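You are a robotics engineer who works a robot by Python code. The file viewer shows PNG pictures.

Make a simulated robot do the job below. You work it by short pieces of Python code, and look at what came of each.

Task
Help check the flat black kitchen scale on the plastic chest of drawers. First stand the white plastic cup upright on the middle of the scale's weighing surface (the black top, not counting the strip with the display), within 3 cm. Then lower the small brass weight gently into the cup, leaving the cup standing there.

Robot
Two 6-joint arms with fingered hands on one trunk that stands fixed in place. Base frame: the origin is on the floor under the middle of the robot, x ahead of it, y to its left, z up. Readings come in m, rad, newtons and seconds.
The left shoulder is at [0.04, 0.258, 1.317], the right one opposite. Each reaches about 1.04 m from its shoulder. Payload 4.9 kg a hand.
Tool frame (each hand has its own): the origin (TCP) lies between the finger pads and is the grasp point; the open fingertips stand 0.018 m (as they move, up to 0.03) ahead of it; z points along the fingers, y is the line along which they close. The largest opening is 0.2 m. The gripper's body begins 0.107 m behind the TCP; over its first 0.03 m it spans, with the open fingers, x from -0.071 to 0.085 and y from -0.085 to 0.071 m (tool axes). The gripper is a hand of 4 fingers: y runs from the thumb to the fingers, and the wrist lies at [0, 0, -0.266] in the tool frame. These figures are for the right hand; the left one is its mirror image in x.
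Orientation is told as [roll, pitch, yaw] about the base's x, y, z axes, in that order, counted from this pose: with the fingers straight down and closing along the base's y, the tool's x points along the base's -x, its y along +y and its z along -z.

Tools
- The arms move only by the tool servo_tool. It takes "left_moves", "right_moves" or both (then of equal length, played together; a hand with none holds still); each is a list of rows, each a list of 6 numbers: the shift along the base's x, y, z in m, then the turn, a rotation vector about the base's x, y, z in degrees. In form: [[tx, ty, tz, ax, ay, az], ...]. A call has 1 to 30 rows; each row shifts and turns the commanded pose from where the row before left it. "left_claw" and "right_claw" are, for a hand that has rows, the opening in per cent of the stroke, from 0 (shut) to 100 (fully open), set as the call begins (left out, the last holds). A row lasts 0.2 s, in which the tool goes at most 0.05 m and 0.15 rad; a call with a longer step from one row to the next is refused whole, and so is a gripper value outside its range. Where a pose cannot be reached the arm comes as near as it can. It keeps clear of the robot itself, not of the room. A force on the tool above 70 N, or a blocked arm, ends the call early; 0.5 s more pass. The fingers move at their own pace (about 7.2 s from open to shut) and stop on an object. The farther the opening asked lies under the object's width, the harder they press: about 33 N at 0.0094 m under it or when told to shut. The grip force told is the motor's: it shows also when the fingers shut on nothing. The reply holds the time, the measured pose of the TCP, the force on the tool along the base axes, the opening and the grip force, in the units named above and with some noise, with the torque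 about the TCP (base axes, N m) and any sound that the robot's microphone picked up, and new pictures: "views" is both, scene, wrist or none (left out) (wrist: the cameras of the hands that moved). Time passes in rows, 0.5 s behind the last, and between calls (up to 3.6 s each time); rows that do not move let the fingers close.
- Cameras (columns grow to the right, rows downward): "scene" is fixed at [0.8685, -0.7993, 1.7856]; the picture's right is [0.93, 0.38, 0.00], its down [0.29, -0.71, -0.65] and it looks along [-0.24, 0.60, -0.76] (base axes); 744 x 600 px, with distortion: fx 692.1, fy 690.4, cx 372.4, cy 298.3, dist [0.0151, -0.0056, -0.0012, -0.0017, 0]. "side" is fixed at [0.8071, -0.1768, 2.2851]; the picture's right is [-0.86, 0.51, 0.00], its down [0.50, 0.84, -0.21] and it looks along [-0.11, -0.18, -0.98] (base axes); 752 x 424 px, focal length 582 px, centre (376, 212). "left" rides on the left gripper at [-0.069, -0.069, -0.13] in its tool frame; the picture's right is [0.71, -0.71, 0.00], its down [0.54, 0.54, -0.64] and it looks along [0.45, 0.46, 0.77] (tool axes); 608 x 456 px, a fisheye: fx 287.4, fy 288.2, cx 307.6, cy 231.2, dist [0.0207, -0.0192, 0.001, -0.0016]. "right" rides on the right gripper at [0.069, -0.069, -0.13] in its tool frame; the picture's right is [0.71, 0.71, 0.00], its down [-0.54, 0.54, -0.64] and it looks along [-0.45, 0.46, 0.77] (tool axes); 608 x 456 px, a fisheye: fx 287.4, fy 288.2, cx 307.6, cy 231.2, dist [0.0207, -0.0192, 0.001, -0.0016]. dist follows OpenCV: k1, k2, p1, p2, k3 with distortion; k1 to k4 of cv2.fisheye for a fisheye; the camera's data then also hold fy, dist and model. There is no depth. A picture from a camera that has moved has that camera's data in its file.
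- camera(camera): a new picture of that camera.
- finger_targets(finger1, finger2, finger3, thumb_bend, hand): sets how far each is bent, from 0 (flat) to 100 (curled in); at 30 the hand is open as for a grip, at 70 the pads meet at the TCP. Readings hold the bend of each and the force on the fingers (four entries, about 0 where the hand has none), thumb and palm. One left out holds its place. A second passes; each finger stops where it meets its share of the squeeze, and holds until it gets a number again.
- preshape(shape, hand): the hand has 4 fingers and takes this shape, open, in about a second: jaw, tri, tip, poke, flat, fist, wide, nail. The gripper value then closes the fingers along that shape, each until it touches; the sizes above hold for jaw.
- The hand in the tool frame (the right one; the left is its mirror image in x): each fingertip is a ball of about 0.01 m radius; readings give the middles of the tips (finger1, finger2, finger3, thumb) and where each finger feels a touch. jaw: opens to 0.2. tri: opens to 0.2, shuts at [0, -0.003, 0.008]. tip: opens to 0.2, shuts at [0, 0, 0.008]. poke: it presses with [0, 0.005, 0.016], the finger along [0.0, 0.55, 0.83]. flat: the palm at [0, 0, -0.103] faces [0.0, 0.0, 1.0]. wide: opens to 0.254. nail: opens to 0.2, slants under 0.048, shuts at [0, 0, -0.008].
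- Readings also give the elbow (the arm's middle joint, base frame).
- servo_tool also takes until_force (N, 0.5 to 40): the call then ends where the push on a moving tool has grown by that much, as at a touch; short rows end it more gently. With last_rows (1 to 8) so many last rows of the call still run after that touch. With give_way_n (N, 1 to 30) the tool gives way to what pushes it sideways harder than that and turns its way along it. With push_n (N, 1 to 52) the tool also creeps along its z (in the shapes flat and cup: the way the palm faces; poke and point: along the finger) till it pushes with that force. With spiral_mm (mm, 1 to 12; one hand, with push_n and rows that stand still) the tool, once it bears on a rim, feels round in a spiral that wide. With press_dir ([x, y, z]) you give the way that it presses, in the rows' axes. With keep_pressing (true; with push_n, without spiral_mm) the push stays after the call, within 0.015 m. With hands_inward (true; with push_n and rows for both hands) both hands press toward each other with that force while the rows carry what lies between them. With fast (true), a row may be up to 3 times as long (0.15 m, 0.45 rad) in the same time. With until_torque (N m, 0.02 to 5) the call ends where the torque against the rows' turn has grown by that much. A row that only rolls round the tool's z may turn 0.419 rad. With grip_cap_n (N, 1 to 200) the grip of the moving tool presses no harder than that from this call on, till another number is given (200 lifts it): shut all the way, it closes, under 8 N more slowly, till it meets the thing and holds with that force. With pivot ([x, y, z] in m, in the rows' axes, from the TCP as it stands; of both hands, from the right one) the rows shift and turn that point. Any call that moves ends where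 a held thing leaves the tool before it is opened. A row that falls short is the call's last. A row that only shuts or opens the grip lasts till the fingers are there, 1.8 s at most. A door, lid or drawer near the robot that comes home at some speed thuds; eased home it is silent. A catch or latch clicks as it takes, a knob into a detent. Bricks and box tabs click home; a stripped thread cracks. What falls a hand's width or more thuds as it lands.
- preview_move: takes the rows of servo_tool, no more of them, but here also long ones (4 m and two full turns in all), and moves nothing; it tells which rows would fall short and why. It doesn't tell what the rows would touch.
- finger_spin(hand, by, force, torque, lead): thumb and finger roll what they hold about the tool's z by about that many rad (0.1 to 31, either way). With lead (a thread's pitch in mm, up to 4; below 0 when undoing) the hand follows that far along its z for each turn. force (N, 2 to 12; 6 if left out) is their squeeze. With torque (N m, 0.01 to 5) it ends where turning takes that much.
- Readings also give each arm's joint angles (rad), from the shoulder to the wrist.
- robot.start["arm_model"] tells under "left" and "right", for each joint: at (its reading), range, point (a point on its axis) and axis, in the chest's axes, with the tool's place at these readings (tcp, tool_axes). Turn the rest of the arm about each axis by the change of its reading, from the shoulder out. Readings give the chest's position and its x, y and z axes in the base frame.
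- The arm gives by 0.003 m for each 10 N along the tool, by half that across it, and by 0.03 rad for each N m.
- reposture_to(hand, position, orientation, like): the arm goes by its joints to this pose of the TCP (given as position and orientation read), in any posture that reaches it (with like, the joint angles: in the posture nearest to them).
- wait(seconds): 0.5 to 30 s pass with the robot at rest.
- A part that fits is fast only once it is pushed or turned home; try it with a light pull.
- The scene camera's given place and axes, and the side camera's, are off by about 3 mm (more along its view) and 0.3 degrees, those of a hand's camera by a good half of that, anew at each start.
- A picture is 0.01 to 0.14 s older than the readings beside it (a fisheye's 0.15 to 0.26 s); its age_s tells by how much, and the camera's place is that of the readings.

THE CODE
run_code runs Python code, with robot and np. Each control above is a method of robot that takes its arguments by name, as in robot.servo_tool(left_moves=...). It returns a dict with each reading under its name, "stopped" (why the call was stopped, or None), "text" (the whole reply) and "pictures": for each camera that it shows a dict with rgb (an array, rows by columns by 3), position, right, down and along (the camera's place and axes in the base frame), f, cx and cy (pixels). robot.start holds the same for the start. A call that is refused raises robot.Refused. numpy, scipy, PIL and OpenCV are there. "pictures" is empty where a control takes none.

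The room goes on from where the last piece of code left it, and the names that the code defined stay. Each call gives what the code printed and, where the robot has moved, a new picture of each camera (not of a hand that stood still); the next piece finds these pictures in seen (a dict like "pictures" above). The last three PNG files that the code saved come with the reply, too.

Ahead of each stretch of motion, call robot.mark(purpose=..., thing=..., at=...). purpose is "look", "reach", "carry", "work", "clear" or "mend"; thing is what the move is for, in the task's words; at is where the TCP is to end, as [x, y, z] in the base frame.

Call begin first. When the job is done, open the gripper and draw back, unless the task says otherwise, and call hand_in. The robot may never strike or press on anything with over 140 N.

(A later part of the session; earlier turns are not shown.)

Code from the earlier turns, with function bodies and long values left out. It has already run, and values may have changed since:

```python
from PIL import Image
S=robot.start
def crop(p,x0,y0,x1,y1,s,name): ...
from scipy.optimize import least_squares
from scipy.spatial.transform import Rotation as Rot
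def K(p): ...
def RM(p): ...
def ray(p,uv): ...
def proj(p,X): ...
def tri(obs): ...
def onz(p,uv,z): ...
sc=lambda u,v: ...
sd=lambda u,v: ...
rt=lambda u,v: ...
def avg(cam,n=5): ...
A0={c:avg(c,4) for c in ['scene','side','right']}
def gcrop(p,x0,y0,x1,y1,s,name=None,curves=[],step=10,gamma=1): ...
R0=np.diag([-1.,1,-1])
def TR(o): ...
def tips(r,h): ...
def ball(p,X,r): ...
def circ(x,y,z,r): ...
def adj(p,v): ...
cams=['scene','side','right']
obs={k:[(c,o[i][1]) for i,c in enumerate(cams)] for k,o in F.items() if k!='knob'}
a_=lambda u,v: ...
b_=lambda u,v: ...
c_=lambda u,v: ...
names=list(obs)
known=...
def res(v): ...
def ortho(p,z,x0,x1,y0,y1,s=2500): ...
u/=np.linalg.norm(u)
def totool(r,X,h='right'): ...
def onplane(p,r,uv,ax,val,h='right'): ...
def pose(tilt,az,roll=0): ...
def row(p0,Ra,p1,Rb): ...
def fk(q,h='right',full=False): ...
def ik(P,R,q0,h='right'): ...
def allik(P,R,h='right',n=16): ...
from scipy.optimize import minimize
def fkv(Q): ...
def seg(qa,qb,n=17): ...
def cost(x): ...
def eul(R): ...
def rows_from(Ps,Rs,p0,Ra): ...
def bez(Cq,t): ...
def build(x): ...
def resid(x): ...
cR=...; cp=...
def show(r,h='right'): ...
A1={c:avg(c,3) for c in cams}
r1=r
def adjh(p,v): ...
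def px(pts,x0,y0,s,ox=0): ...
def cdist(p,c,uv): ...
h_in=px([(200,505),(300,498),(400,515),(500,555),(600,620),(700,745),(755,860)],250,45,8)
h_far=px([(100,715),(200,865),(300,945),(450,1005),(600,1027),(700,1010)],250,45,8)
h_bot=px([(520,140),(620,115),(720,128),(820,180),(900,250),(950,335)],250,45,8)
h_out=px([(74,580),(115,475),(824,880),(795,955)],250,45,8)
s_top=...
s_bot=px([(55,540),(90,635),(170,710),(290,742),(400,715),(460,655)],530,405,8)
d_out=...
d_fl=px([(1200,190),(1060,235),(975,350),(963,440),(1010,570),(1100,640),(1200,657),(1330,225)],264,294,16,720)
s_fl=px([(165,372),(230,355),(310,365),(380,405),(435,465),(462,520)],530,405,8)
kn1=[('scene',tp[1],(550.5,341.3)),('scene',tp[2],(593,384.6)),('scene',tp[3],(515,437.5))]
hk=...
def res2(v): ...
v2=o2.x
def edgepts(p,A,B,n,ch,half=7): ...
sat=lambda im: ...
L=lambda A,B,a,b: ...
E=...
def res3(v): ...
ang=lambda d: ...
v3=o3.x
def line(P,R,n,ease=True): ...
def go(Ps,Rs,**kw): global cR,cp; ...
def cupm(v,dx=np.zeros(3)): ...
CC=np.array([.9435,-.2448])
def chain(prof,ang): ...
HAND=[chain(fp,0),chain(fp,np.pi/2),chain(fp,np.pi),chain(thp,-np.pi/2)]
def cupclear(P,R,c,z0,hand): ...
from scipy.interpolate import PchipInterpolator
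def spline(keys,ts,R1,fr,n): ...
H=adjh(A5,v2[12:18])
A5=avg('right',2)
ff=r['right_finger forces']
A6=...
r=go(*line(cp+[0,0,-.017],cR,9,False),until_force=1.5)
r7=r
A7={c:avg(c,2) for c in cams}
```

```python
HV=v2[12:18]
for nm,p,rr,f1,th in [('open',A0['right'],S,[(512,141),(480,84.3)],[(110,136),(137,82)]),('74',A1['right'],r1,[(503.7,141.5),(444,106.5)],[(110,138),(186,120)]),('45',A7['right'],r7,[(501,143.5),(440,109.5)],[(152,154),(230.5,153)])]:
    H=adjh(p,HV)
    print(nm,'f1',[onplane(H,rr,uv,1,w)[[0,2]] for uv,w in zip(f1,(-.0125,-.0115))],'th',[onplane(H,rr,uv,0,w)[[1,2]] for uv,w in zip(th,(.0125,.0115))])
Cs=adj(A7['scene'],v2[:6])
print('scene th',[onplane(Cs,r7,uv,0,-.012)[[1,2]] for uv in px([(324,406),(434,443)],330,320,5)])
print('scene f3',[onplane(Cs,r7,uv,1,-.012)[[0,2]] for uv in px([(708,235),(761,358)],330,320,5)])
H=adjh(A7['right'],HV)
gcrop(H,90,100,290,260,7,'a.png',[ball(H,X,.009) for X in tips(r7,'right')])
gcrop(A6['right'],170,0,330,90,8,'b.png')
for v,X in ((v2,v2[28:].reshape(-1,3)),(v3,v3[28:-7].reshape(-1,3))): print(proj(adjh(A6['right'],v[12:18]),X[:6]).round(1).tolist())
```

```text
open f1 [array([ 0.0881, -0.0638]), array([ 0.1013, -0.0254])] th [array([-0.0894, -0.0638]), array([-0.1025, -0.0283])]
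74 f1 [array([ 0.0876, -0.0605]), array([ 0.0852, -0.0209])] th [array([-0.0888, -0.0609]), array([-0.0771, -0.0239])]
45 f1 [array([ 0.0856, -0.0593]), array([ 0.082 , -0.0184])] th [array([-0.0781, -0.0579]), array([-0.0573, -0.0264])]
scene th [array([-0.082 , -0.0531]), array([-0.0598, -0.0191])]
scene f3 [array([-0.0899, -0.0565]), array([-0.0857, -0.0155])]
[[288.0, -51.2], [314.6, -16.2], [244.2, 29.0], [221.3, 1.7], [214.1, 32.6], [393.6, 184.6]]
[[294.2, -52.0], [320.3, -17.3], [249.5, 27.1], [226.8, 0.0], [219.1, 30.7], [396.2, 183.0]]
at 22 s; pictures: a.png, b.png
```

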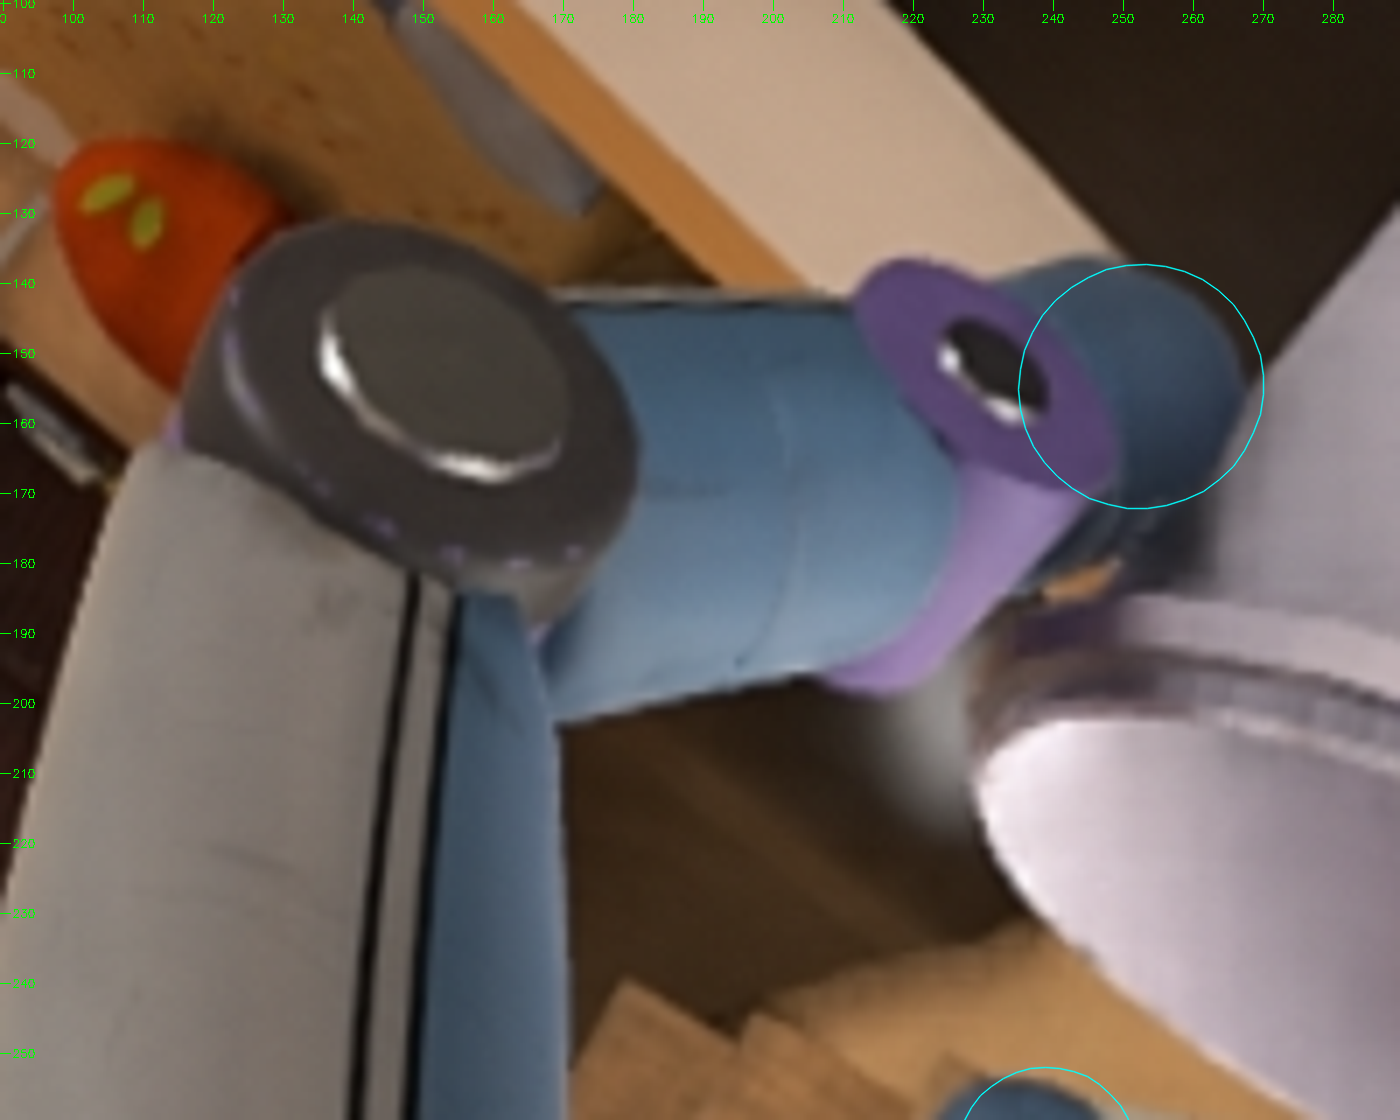

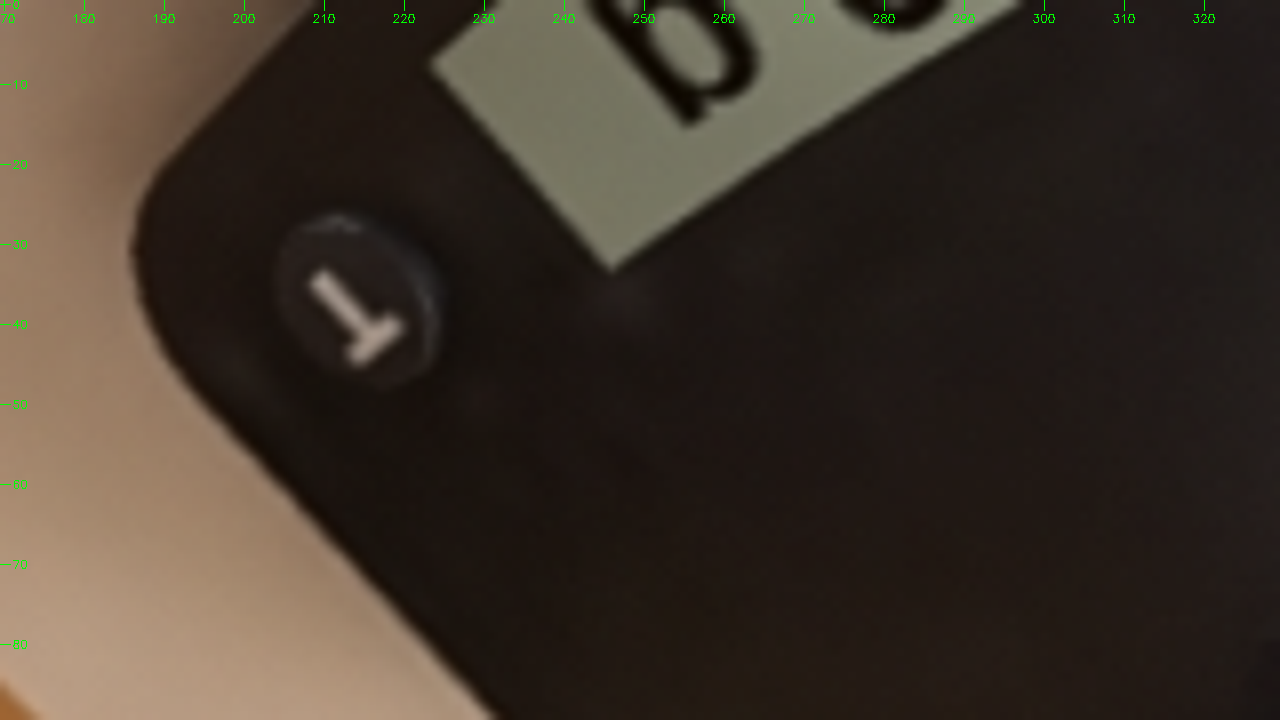

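```python
from scipy.optimize import fsolve
from functools import lru_cache
def fprof(rr,thumb,z=.008):
    b=np.array([.057,-.115]);Ls=[.064,.039,.034] if thumb else [.065,.040,.029]
    def pts(x):
        a=np.cumsum([x[0],x[1],-.175 if thumb else .62*x[1]]);return np.r_[[b],b+np.cumsum(np.c_[-np.sin(a),np.cos(a)]*np.array(Ls)[:,None],0)]
    x=fsolve(lambda x:pts(x)[-1]-[rr,z],[-.2,.6]);return pts(x)[::-1]
for rr,th in [(.11,0),(.071,0),(.01,0),(.074,1),(.045,1),(.032,1),(.016,1)]: print(rr,th,fprof(rr,th)[1:3].ravel())
ANG={'f1':0,'f2':np.pi/2,'f3':np.pi,'th':-np.pi/2}
def fing(n,rr,z=.008): return chain(fprof(rr,n=='th',z),ANG[n])
def study(a,ra,b,rb,hang=.035,maxtilt=.3,rel=.002):
    A,B=fing(a,ra),fing(b,rb);k=(A[0]+B[0])/2;X=np.r_[A,fing(b,rb+rel)]-k
    def con(x):
        Y=X@(Rot.from_rotvec([x[3],x[4],0]).as_matrix()@R0).T+x[:3];rz=np.c_[np.linalg.norm(Y[:,:2],axis=1),Y[:,2]]
        d=np.where(rz[:,1]>.087,np.hypot(rz[:,0]-.0405,rz[:,1]-.087),.0335+.007*rz[:,1]/.087-rz[:,0])
        return np.r_[d-.0095-.001,.013-np.hypot(x[0],x[1]),maxtilt**2-x[3]**2-x[4]**2]
    o=minimize(lambda x:x[2]*10,[1e-4,1e-4,.085,0,0],constraints=dict(type='ineq',fun=lambda x:10*con(x)),method='SLSQP',bounds=[(-.02,.02)]*2+[(.03,.1)]+[(-.6,.6)]*2)
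    return round(o.x[2]-hang-.004,4),o.x,o.success
D=.034
for mt in (.01,.2,.45):
    print('tilt',mt)
    print(' opp',study('f2',D/2,'th',D/2,maxtilt=mt),study('f2',.01,'th',D-.01,maxtilt=mt)[0])
    for r1_ in (.01,.016,.024): print(' adj',r1_,study('f1',r1_,'th',np.sqrt(D*D-r1_**2),maxtilt=mt))
```

```text
0.11 0 [ 0.0998 -0.0191  0.0845 -0.0561]
0.071 0 [ 0.0839 -0.018   0.0878 -0.0578]
0.01 0 [ 0.0272 -0.0153  0.0451 -0.0511]
0.074 1 [ 0.0798 -0.0255  0.0931 -0.0622]
0.045 1 [ 0.0588 -0.0231  0.0805 -0.0555]
0.032 1 [ 0.0479 -0.022   0.0719 -0.0528]
0.016 1 [ 0.0332 -0.0213  0.0585 -0.051 ]
tilt 0.01
 opp (np.float64(0.0345), array([-0.    , -0.002 ,  0.0735, -0.01  ,  0.0004]), True) 0.0325
 adj 0.01 (np.float64(0.0187), array([ 0.0097,  0.0087,  0.0577, -0.0099,  0.0014]), True)
 adj 0.016 (np.float64(0.0216), array([ 0.0101,  0.0081,  0.0606, -0.0062,  0.0079]), True)
 adj 0.024 (np.float64(0.0247), array([ 0.0103,  0.0079,  0.0637, -0.0087,  0.0049]), True)
tilt 0.2
 opp (np.float64(0.0341), array([-0.    ,  0.0007,  0.0731,  0.0536, -0.0008]), True) 0.0324
 adj 0.01 (np.float64(0.0152), array([ 0.0092,  0.0031,  0.0542, -0.178 ,  0.0913]), True)
 adj 0.016 (np.float64(0.019), array([ 0.008 ,  0.0032,  0.058 , -0.1665,  0.1108]), True)
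 adj 0.024 (np.float64(0.0226), array([ 0.0062,  0.0053,  0.0616, -0.1227,  0.1579]), True)
tilt 0.45
 opp (np.float64(0.0341), array([-0.    ,  0.0007,  0.0731,  0.0536, -0.0008]), True) 0.0324
 adj 0.01 (np.float64(0.0141), array([ 0.0014, -0.0022,  0.0531, -0.3111,  0.2934]), True)
 adj 0.016 (np.float64(0.0179), array([ 0.0018, -0.0019,  0.0569, -0.3272,  0.3089]), True)
 adj 0.024 (np.float64(0.0215), array([ 0.0011, -0.0002,  0.0605, -0.3077,  0.3284]), True)
at 22 s; pictures: none, as the robot has not moved
```

```python
robot.mark(purpose='clear',thing='white plastic cup',at=(cp+[0,0,.06]).tolist())
r=robot.finger_targets(finger2=45,thumb_bend=45,hand='right');show(r)
CS=np.array([.769,-.291]);ZS=.929
Wp=np.array([.712,-.4503]);Rw=pose(0,70)
KN=np.array([-.005,-.0165,.008])   # where the knob will sit in the tool frame
GW=np.r_[Wp,.946]-Rw@KN;preW=GW+[0,0,.05]
top=np.r_[CS+[-.003,-.006],1.055]
Ps,Rs=spline([cp,cp+[0,0,.007],top,(top+preW)/2+[0,0,.035],preW+[.003,.009,.028],preW],[0,.09,.36,.62,.85,1],Rw,[0,.03,.42,.75,.96,1],22)
cl=np.array([cupclear(P,R,CS,ZS,HAND) for P,R in zip([cp]+Ps,[cR]+Rs)]);print(cl.min(1).round(3))
if cl.min()>.004 and max(r['right_finger forces'])<.4 and max(r['right_bend'])<=50:
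    robot.mark(purpose='reach',thing='small brass weight',at=GW.tolist())
    r=go(Ps,Rs,grip_cap_n=10)
    r=robot.finger_targets(finger3=70,thumb_bend=56,hand='right');show(r)
```

```text
stopped None clock 22.8
right_position: [0.7628, -0.2927, 0.9994]
right_orientation: [0.001, -0.603, -0.26]
right_ft_force: [-0.7, -0.2, -0.1]
right_mean force: [-0.07, -0.21, 0.14]
right_torque: [-0.02, 0.0, -0.02]
right_gripper_width: 0.0789
right_gripper_force: 0.0
right_shape: fingers
right_bend: [45.0, 49.0, 45.0, 50.0]
right_finger forces: [0.0, 0.1, 0.1, 0.0, 0.0, 0.0]
right_fingertips: [[0.0716, 0.0001, 0.008], [0.0, 0.0613, 0.0086], [-0.0707, -0.0006, 0.0085], [0.0002, -0.0611, 0.009]]
right_joint angles: [0.574, -0.01, 0.0, 1.595, 0.468, -1.927, -0.731]
right_elbow: [0.2709, -0.2536, 1.0209]
[0.012 0.012 0.012 0.012 0.011 0.012 0.009 0.011 0.016 0.022 0.022 0.025
 0.033 0.044 0.04  0.034 0.03  0.032 0.037 0.04  0.04  0.038 0.035]
Traceback (most recent call last):
  File "code28", line 13, in <module>
    r=go(Ps,Rs,grip_cap_n=10)
  File "code19", line 10, in go
    if not pv.startswith('every'): raise Exception(pv)
                                   ^^^^^^^^^^^^^^^^^^^
Exception: right hand would fall short: row 16 (row 16: joint 5 at its end (1 is at the shoulder); short by 0.009 m and 0.035 rad; another posture of the arm reaches the last pose)
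right fingertips at the last pose, as now bent (base frame): [[0.671, -0.516, 0.996], [0.638, -0.428, 0.995], [0.72, -0.383, 0.996], [0.753, -0.47, 0.996]]
at 23 s; pictures: scene, right, side
```

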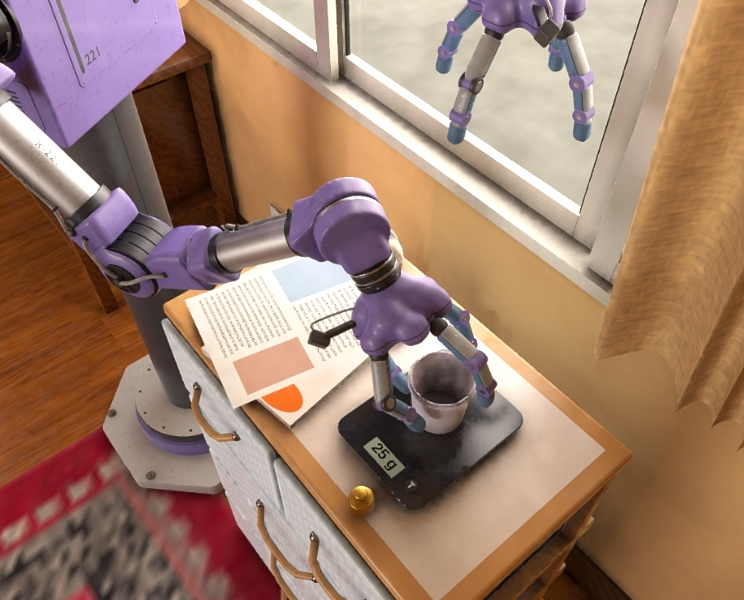

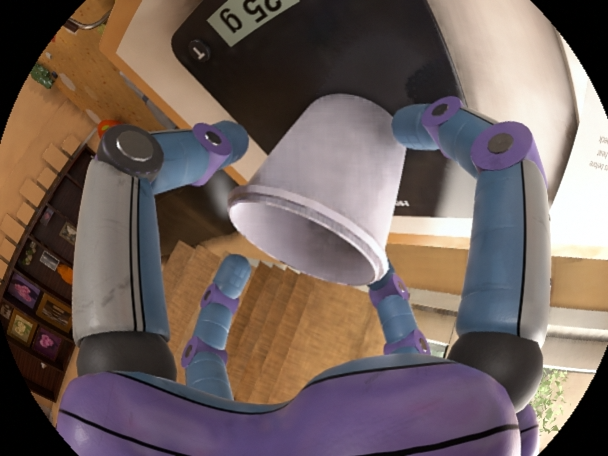

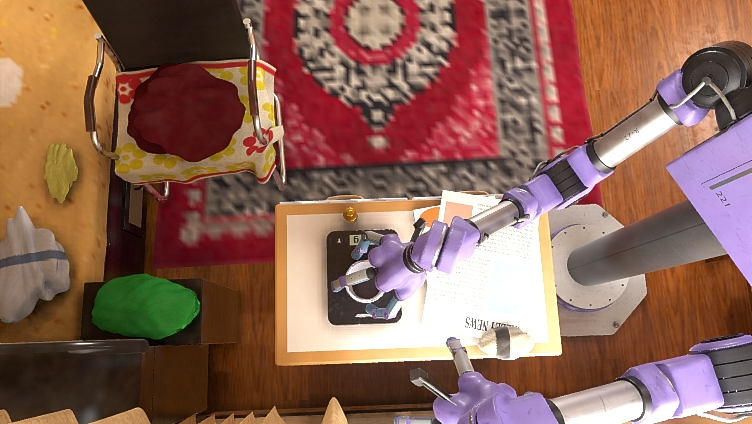

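```python
ts=[0,.08,.36,.62,.84,1];n=21;t=np.linspace(0,1,n+1)[1:]
Ps=list(PchipInterpolator(ts,np.array([cp,cp+[0,0,.009],top,(top+preW)/2+[0,0,.03],preW+[.003,.009,.024],preW]))(t))
tl_=PchipInterpolator(ts,[34.5,33.5,21,14,6,0])(t);rl=PchipInterpolator(ts,[0,3,36,64,81,85])(t)
Rs=[pose(a,-15,b) for a,b in zip(tl_,rl)]
cl=np.array([cupclear(P,R,CS,ZS,HAND) for P,R in zip([cp]+Ps,[cR]+Rs)]);print(cl.min(1).round(3))
if cl.min()>.005:
    robot.mark(purpose='reach',thing='small brass weight',at=GW.tolist())
    r=go(Ps,Rs,grip_cap_n=10);r8=r;A8={c:avg(c,3) for c in cams}
    r=robot.finger_targets(finger3=70,thumb_bend=55,hand='right');show(r)
    uv=proj(A8['right'],np.r_[Wp,.93])[0].astype(int);gcrop(A8['right'],uv[0]-45,uv[1]-45,uv[0]+45,uv[1]+45,11,'a.png')
```

```text
[0.012 0.012 0.012 0.011 0.011 0.011 0.011 0.016 0.015 0.013 0.012 0.017
 0.03  0.035 0.029 0.024 0.029 0.035 0.038 0.038 0.038 0.035]
stopped None clock 27.4
right_position: [0.695, -0.4485, 1.0058]
right_orientation: [-0.002, 0.002, 1.222]
right_ft_force: [-0.3, -0.9, -0.7]
right_torque: [0.01, -0.02, 0.02]
right_gripper_width: 0.0864
right_gripper_force: 0.0
right_shape: fingers
right_bend: [45.0, 45.0, 45.0, 45.0]
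right_finger forces: [0.1, 0.0, 0.0, 0.1, 0.1, 0.1]
right_fingertips: [[0.0716, 0.0001, 0.008], [0.0, 0.0728, 0.0086], [-0.0707, -0.0006, 0.0085], [-0.0002, -0.0714, 0.0081]]
right_joint angles: [0.881, 0.342, 0.0, 1.145, 1.47, -2.789, -1.723]
right_elbow: [0.3348, -0.3841, 1.1203]
right joints allow a turn about the tool's z of: [4.712, -1.222]
aim [ 0.6948 -0.4494  1.004 ] [0.     0.     1.2217]
stopped None clock 28.7
right_position: [0.6951, -0.4488, 1.0045]
right_orientation: [-0.004, 0.002, 1.222]
right_ft_force: [-0.8, -0.3, -0.3]
right_mean force: [-0.18, 0.07, 0.06]
right_torque: [0.01, 0.01, 0.02]
right_gripper_width: 0.0709
right_gripper_force: 0.0
right_shape: fingers
right_bend: [45.0, 45.0, 48.0, 55.0]
right_finger forces: [0.0, 0.1, 0.0, 0.0, 0.0, 0.0]
right_fingertips: [[0.0716, 0.0001, 0.008], [0.0, 0.0728, 0.0086], [-0.0631, 0.0001, 0.0111], [-0.0001, -0.0477, 0.0094]]
right_joint angles: [0.88, 0.342, 0.0, 1.147, 1.463, -2.782, -1.728]
right_elbow: [0.3345, -0.3828, 1.1177]
at 29 s; pictures: scene, right, side, a.png
```

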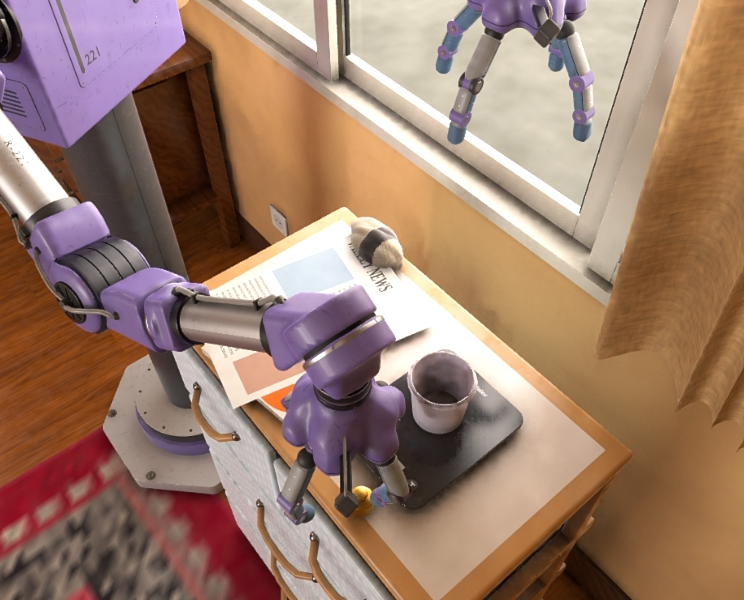

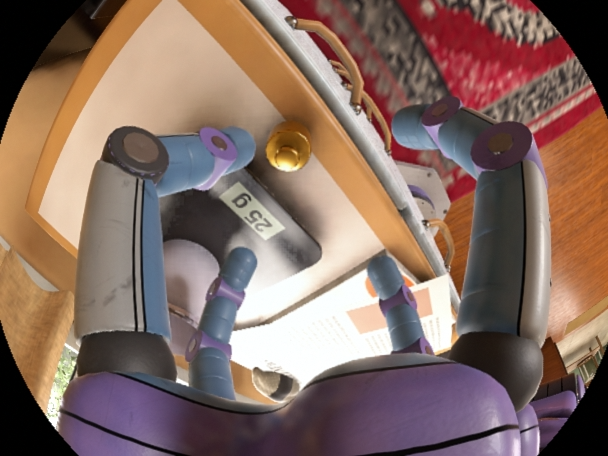

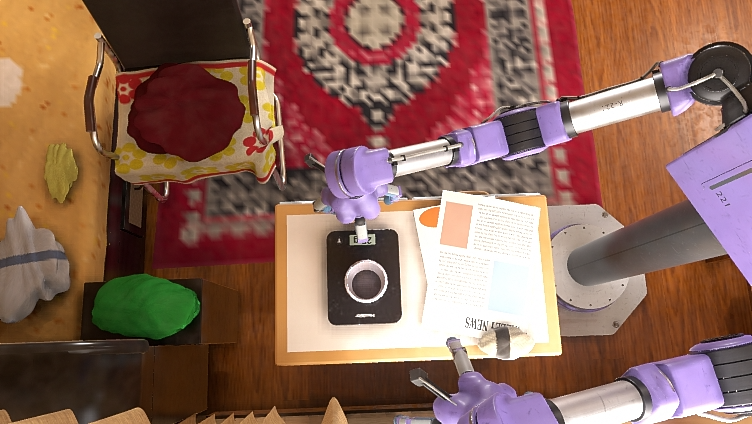

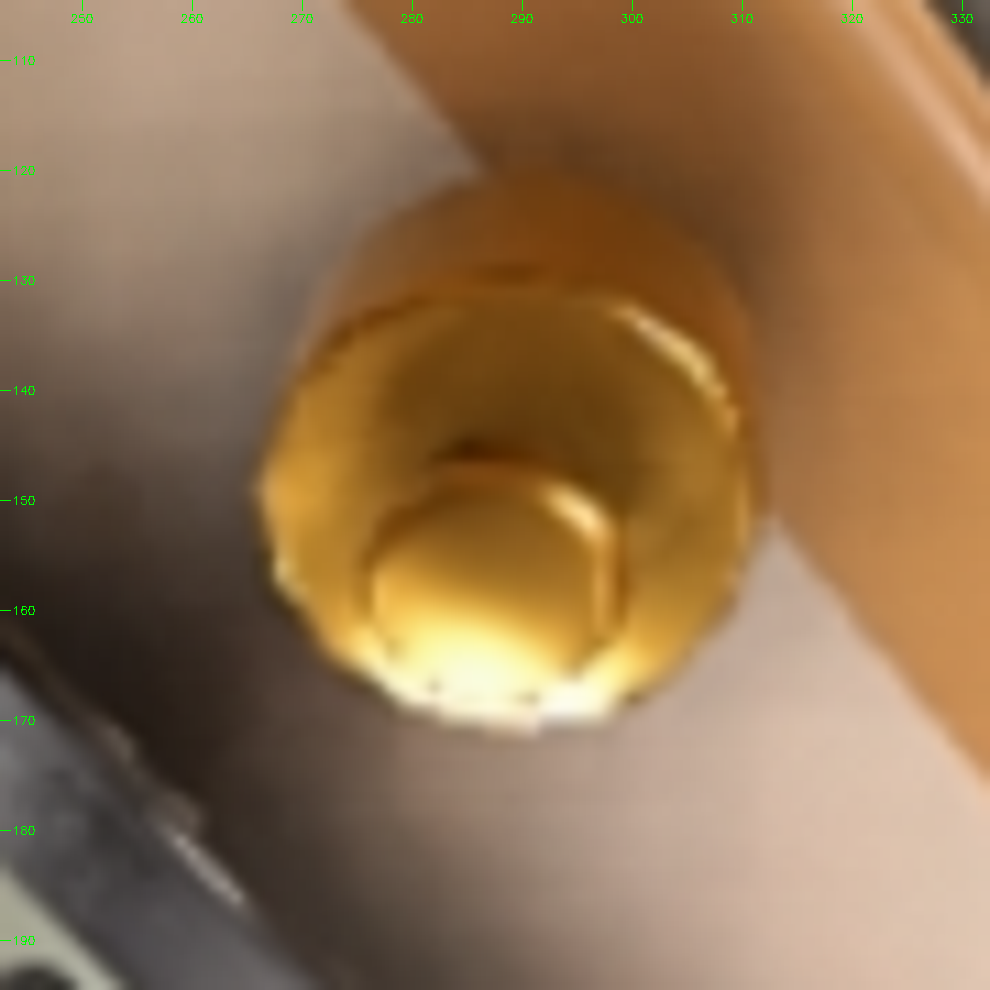

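```python
r=robot.wait(seconds=1.0);show(r);r9=r
A9={c:avg(c,4) for c in cams}
gcrop(A9['right'],200,160,330,280,9,'a.png')
gcrop(A9['right'],242,104,332,194,11,'b.png',gamma=.7)
gcrop(A9['scene'],395,335,495,445,9,'c.png')
```

```text
stopped None clock 29.7
right_position: [0.6951, -0.4489, 1.0045]
right_orientation: [-0.004, 0.002, 1.222]
right_ft_force: [-0.1, 0.6, 0.0]
right_mean force: [-0.3, 0.0, -0.1]
right_torque: [-0.01, 0.01, 0.02]
right_gripper_width: 0.0706
right_gripper_force: 0.1
right_shape: fingers
right_bend: [45.0, 45.0, 51.0, 55.0]
right_finger forces: [0.0, 0.0, 0.0, 0.0, 0.0, 0.0]
right_fingertips: [[0.0716, 0.0001, 0.008], [0.0, 0.0728, 0.0086], [-0.0544, -0.0002, 0.0134], [-0.0003, -0.0472, 0.0082]]
right_joint angles: [0.88, 0.342, 0.0, 1.147, 1.463, -2.782, -1.728]
right_elbow: [0.3345, -0.3828, 1.1177]
at 30 s; pictures: scene, side, a.png, b.png, c.png
```

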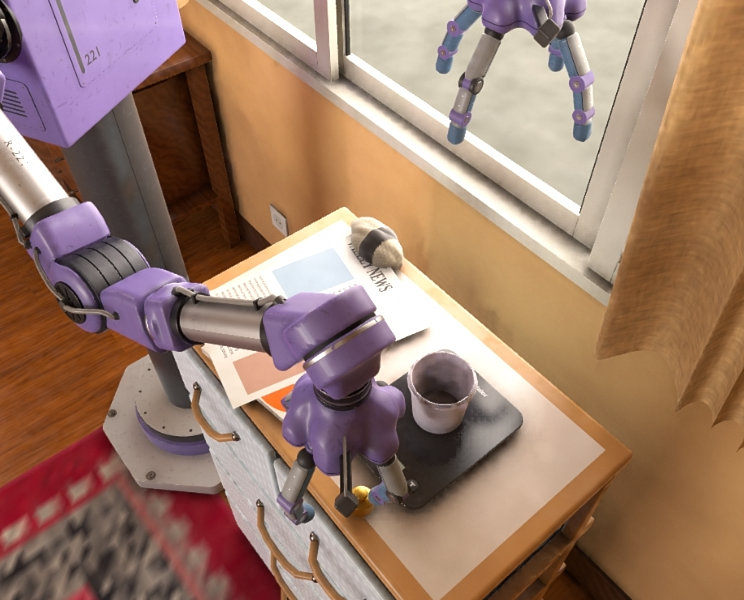

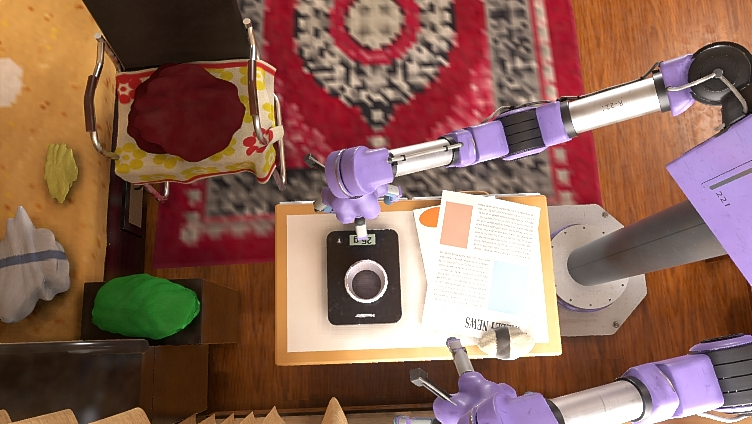

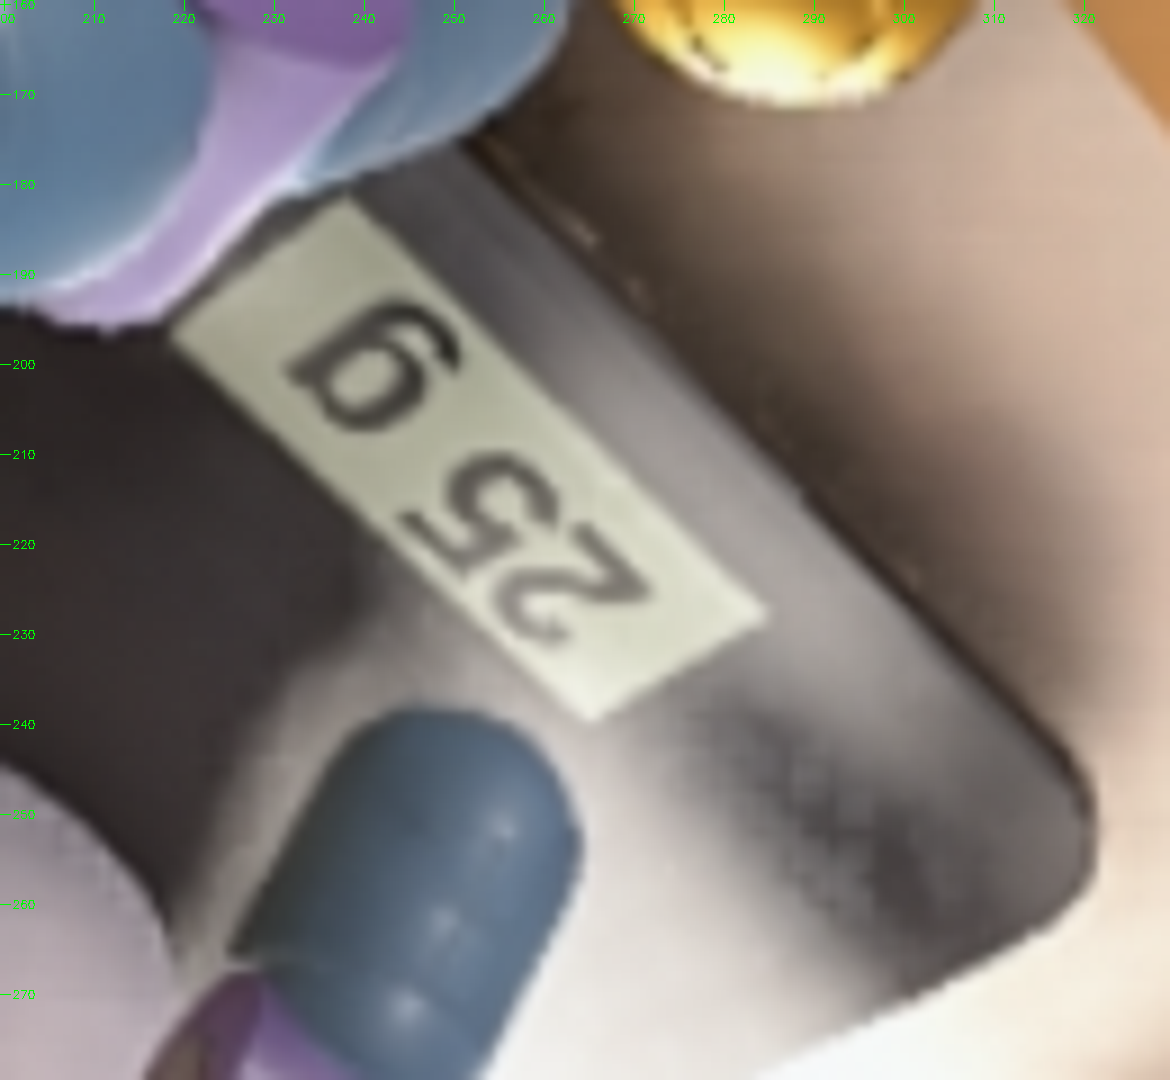

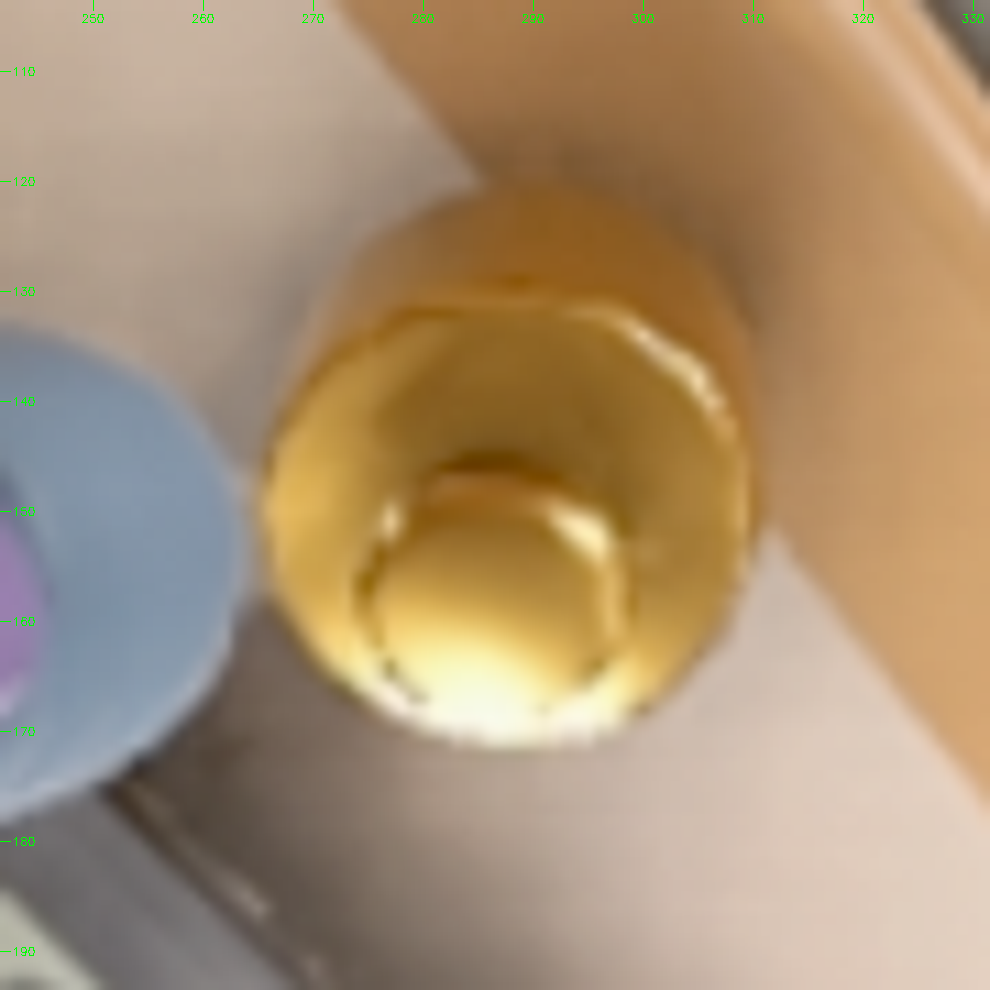

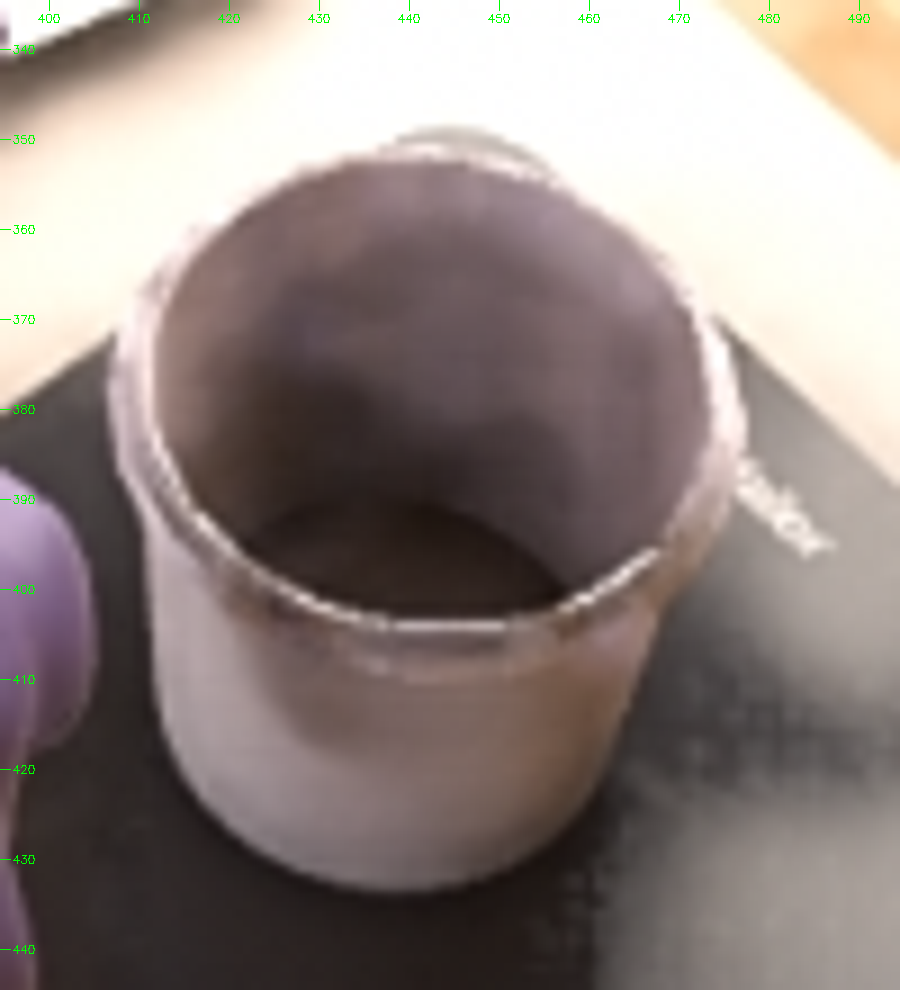

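```python
extra=[('H9',0,px([(773,613)],200,160,9)[0]),('H9',1,px([(590,725)],200,160,9)[0]),('H9',2,px([(164,336)],200,160,9)[0]),('H9',3,px([(344,193)],200,160,9)[0]),
       ('H6',2,px([(611,273)],170,0,8)[0]),('H6',3,px([(428,64)],170,0,8)[0])]
t9=tips(r9,'right')
hk2=[(A9['right'],r9,2,px([(455,835)],200,160,9)[0]),(A7['right'],r7,3,px([(1108,388)],90,100,7)[0])]
def res4(v):
    C={'scene':adj(A0['scene'],v[:6]),'side':adj(A0['side'],v[6:12])}
    for k,p in [('right',A0),('H1',A1),('H6',A6),('H9',A9)]: C[k]=adjh(p['right'],v[12:18])
    H1=C['H1'];cx,cy,zr,rt_,zo,ro,zb,rb,zf,rf=v[18:28];X=v[28:-7].reshape(-1,3);dr,dz,zt,ex,ey,a0,a1=v[-7:];r=[dr/.001,dz/.001,(X[:4,2].mean()-zt-.018)/.001]
    def vt(rr,h):
        f=np.array(rr[h+'_fingertips']);f[:,:2]*=1+dr/np.linalg.norm(f[:,:2],axis=1)[:,None];f[:,2]+=dz
        return np.array(rr[h+'_position'])+f@TR(rr[h+'_orientation']).T
    l0,t0,t1=vt(S,'left'),vt(S,'right'),vt(r1,'right')
    for c,i,uv in extra: r+=list((proj(C[c],X[i])[0]-uv)/.7)
    for p,rr,i,uv in hk2: r+=list((proj(adjh(p,v[12:18]),vt(rr,'right')[i])[0]-uv)/2)
    for k,x in zip(names,X):
        if k=='rim': r+=list((x-[cx,cy,zr])/.01);continue
        for c,uv in obs[k]: r+=list((proj(C[c],x)[0]-uv)/0.5)
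    r+=list((proj(H1,X[5])[0]-(502.5,98.7))/1.)
    for (c,_,uv),x in zip(known+kn1,[*l0,t0[1],t0[2],t0[0],t0[1],t0[2],l0[3],*t1[1:]]): r+=list((proj(C[c],x)[0]-uv)/1.5)
    for (p,_,uv),x in zip(hk,[*t0,*t1]): r+=list((proj(adjh(p,v[12:18]),x)[0]-uv)/2)
    for i,s in enumerate([1,1]): r+=list(v[6*i:6*i+3]/(.005*s))+list(v[6*i+3:6*i+6]/(.005*s))
    r+=list(v[12:15]/[.002,.002,.005])+list(v[15:18]/.003)
    r+=list((X[[0,1,2,3,5],2]-X[[0,1,2,3,5],2].mean())/.0003)
    for p,c,uv in [(H1,(zr,rt_-.001),h_in),(H1,(zr,rt_+.001),h_far),(H1,(zb,rb),h_bot),(H1,(zo,ro),h_out),(C['scene'],(zr,rt_),s_top),(C['scene'],(zb,rb),s_bot),(C['side'],(zo,ro),d_out),(C['side'],(zf,rf),d_fl),(C['scene'],(zf,rf),s_fl)]:
        r+=list(cdist(p,(cx,cy,*c),uv)/1.)
    r+=[(zb-zt-.0005)/.001]
    for c,k,uvs in E:
        a=[a0,a1][k];n=np.array([-np.sin(a),np.cos(a)])
        r+=[(onz(C[c],uv,zt)[:2]-[ex,ey])@n/.0012 for uv in uvs]
    return np.array(r)
o4=least_squares(res4,v3,x_scale=.003,loss='soft_l1',f_scale=2,max_nfev=25)
v4=o4.x;print(o4.cost,len(o4.fun),o4.fun[:19].round(1));print(v4[:18].reshape(3,6));print('cup',v4[18:28]);print(v4[28:-7].reshape(-1,3)[:6]);print(v4[-7:])
HV=v4[12:18];ZT=v4[-5];ZS=v4[28:-7].reshape(-1,3)[:4,2].mean()
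H9=adjh(A9['right'],HV);Cs=adj(A0['scene'],v4[:6]);Cd=adj(A0['side'],v4[6:12]);H0=adjh(A0['right'],HV)
for nm,o_ in [('knob',[(H9,px([(490,600)],242,104,11)[0]),(Cs,(360.7,492)),(Cd,(349.5,213.2)),(H0,(284.6,229))]),('shoulder',[(H9,px([(510,518)],242,104,11)[0]),(Cs,(360.7,497.3)),(Cd,(349.9,214.7)),(H0,(284.3,226))])]:
    X,e=tri(o_);print(nm,X,e)
w_sh=px([(258,500),(300,370),(400,303),(520,285),(640,315),(730,410),(760,510),(725,635),(630,725),(500,752),(370,705),(290,620)],242,104,11)
w_kn=px([(355,595),(385,510),(480,465),(580,495),(628,590),(605,675),(400,685)],242,104,11)
w_bt=px([(345,265),(430,205),(540,183),(650,215),(730,295)],242,104,11)
ws_sh=px([(97,260),(125,160),(190,105),(260,90),(350,125),(410,230),(380,320),(310,372),(220,388),(130,340)],340,478,12)
ws_kn=px([(172,185),(210,245),(270,255),(325,205),(333,170)],340,478,12)
ws_bt=px([(140,420),(250,470),(370,420)],340,478,12)
wr_sh=px([(1237,290),(1260,350),(1442,300),(1420,358)],263,201,12,1080);wr_kn=px([(1310,388),(1350,400),(1385,378)],263,201,12,1080);wr_bt=px([(1270,170),(1340,143),(1410,170)],263,201,12,1080)
def f(x):
    return np.concatenate([cdist(p,(x[0],x[1],*c),uv) for p,c,uv in [(H9,x[2:4],w_sh),(H9,x[4:6],w_kn),(H9,(ZT+.001,x[6]),w_bt),(Cs,x[2:4],ws_sh),(Cs,x[4:6],ws_kn),(Cs,(ZT+.001,x[6]),ws_bt),(H0,x[2:4],wr_sh),(H0,(x[7],x[5]-.001),wr_kn),(H0,(ZT+.001,x[6]),wr_bt)]])
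o=least_squares(f,[.712,-.45,.932,.017,.945,.0085,.017,.947],x_scale=.002);wf=o.x;print('weight',wf,np.abs(o.fun).mean(),ZT,ZS)
c_top=px([(430,150),(280,190),(160,320),(150,410),(200,520),(300,600),(420,627),(560,615),(640,560),(705,450),(705,330),(600,210)],395,335,9)
c_bot=px([(165,735),(220,825),(310,878),(410,893),(520,860),(590,790)],395,335,9)
o=least_squares(lambda x:np.r_[cdist(Cs,(x[0],x[1],v4[20]+ZS-ZT,v4[21]),c_top),cdist(Cs,(x[0],x[1],ZS+.0005,v4[25]),c_bot)],[.77,-.29],x_scale=.002);print('cup',o.x,np.abs(o.fun).mean());CS=o.x
cor=np.array([onz(Cd,sd(*uv)[1],ZS) for uv in [(428,249),(856,234),(885,795),(440,811)]]);print('scale mid',cor.mean(0)+u*.02)
```

```text
76.96407796070024 264 [ 0.4  2.5  1.5  1.5  0.2  0.7  0.1 -0.5 -0.4  0.2 -0.6  0.4 -3.3  0.1
 -4.3  1.4 -0.7  1.3  0. ]
[[ 0.0016  0.0011 -0.0036 -0.0015 -0.0003  0.0008]
 [-0.0006  0.     -0.0045  0.001   0.0027 -0.0008]
 [-0.0008 -0.001   0.0073  0.0025  0.0026 -0.0007]]
cup [ 0.9491 -0.3038  0.9935  0.0417  0.9884  0.0471  0.91    0.0378  0.9116
  0.0334]
[[ 0.6861 -0.3808  0.9305]
 [ 0.6981 -0.3591  0.9305]
 [ 0.7518 -0.3873  0.9307]
 [ 0.74   -0.409   0.9306]
 [ 0.7663 -0.4097  0.9312]
 [ 0.8009 -0.2296  0.9305]]
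[ 0.0004  0.0025  0.9111  0.8443 -0.5314  1.0833  2.6429]
knob [ 0.7128 -0.449   0.9434] [array([1.7, 0. ]), array([0.6, 0.8]), array([0.5, 0.2]), array([-0.2,  0.5])]
shoulder [ 0.7133 -0.4495  0.9318] [array([ 0.5, -0. ]), array([ 0.9, -0.2]), array([-0. , -0.3]), array([ 0.2, -0.1])]
weight [ 0.7136 -0.45    0.9337  0.0169  0.9458  0.0087  0.0168  0.9467] 0.5160400660847164 0.9111038193043453 0.930579582435976
cup [ 0.7627 -0.2879] 0.4443377063107421
scale mid [ 0.7686 -0.2907  0.9306]
at 30 s; pictures: none, as the robot has not moved
```

```python
Wp=np.array([.7132,-.4496]);GW=np.r_[Wp,.945]-Rw@np.array([-.005,-.017,.008])
robot.mark(purpose='reach',thing='small brass weight',at=GW.tolist())
tgt=np.r_[Wp,.952]-Rw@np.array([-.0045,-.021,.008])
r=go(*line(tgt,Rw,24));r10=r
A10={c:avg(c,3) for c in cams};H=adjh(A10['right'],HV)
wc=lambda w:[circ(*w,ZT+.001,.0168),circ(*w,.9337,.0169),circ(*w,.9458,.0087)]
gcrop(H,220,120,350,250,8,'a.png',wc(wf[:2])+[ball(H,X,.009) for X in tips(r,'right')])
```

```text
stopped None clock 34.7
right_position: [0.6909, -0.4461, 0.9598]
right_orientation: [-0.004, 0.002, 1.222]
right_ft_force: [-0.3, -0.3, 0.3]
right_torque: [0.02, -0.01, 0.05]
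right_gripper_width: 0.0707
right_gripper_force: 0.0
right_shape: fingers
right_bend: [45.0, 45.0, 70.0, 55.0]
right_finger forces: [0.1, 0.0, 0.0, 0.0, 0.1, 0.0]
right_fingertips: [[0.0716, 0.0001, 0.008], [0.0, 0.0728, 0.0086], [-0.0099, -0.0001, 0.0077], [-0.0003, -0.0472, 0.0082]]
right_joint angles: [0.812, 0.339, 0.0, 1.147, 1.311, -2.599, -1.88]
right_elbow: [0.3167, -0.3807, 1.0959]
right joints allow a turn about the tool's z of: [4.887, -1.047]
aim [ 0.6919 -0.4466  0.96  ] [0.     0.     1.2217]
at 35 s; pictures: scene, right, side, a.png
```

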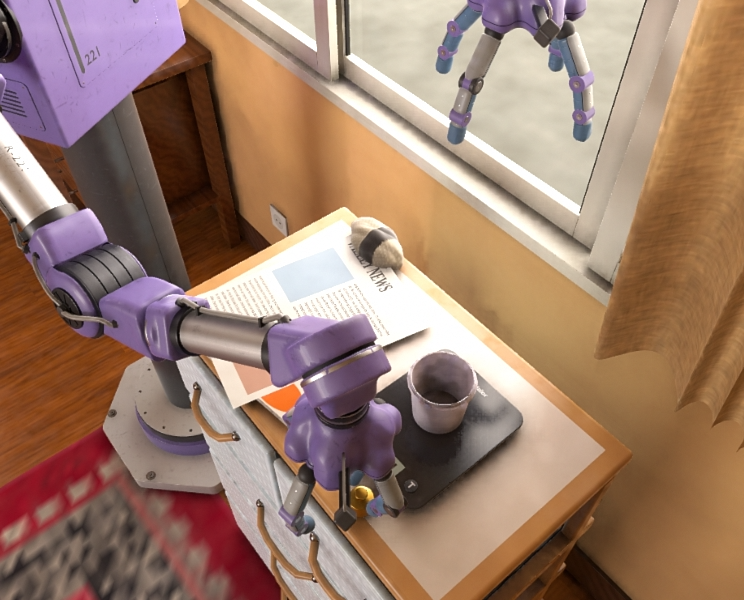

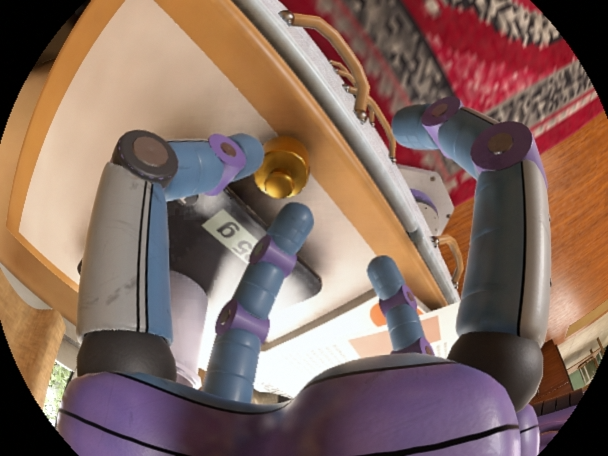

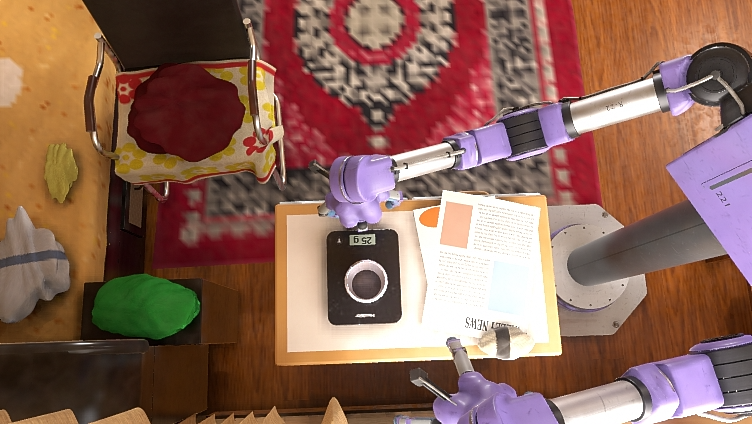

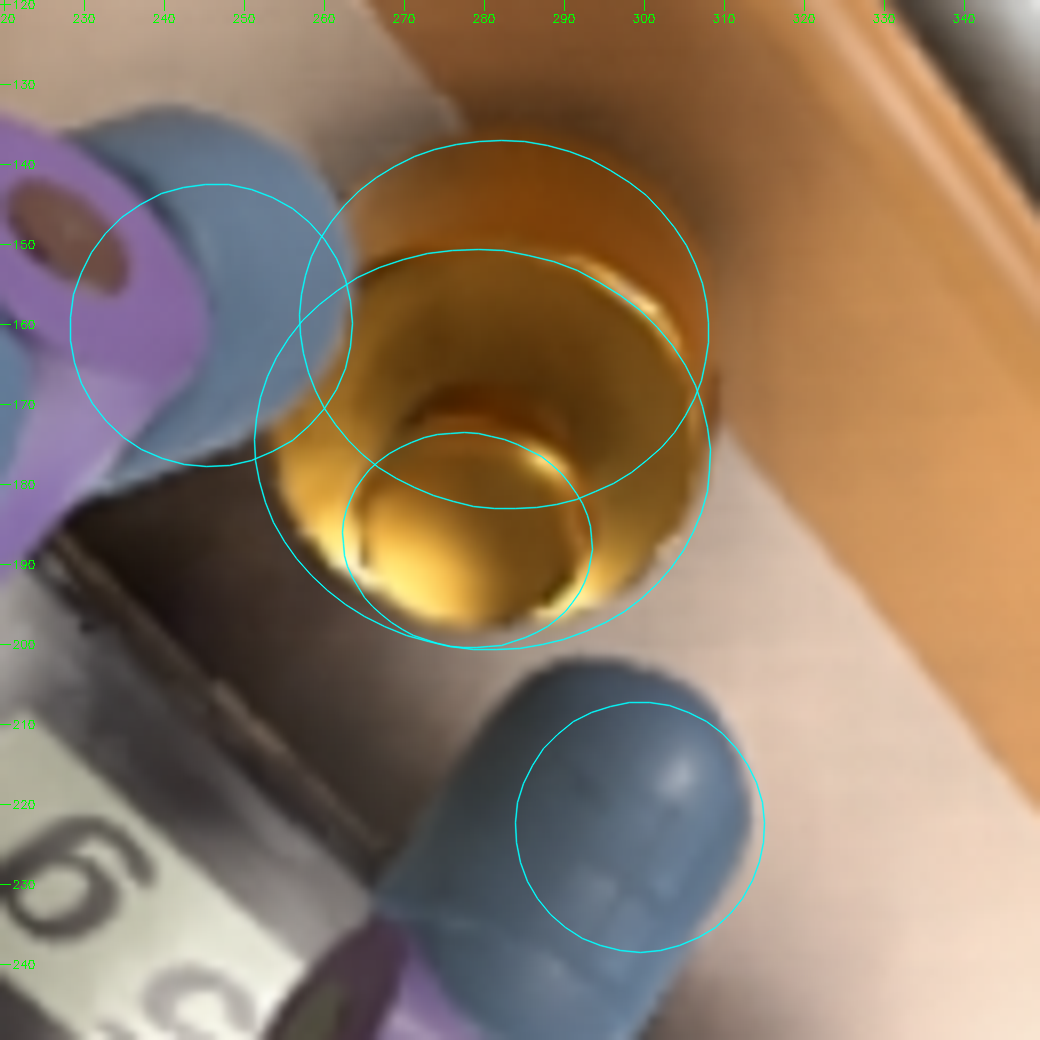

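```python
Cs=adj(A10['scene'],v4[:6])
Image.fromarray(np.hstack([gcrop(Cs,335,462,395,527,13),gcrop(Cs,335,462,395,527,13,None,wc(wf[:2])[1:]+[ball(Cs,X,.009) for X in tips(r,'right')])])).save('a.png')
gcrop(A10['right'],220,120,350,250,8,'b.png',gamma=.7)
gcrop(A10['right'],190,190,330,360,6,'c.png')
```

```text
at 35 s; pictures: a.png, b.png, c.png
```

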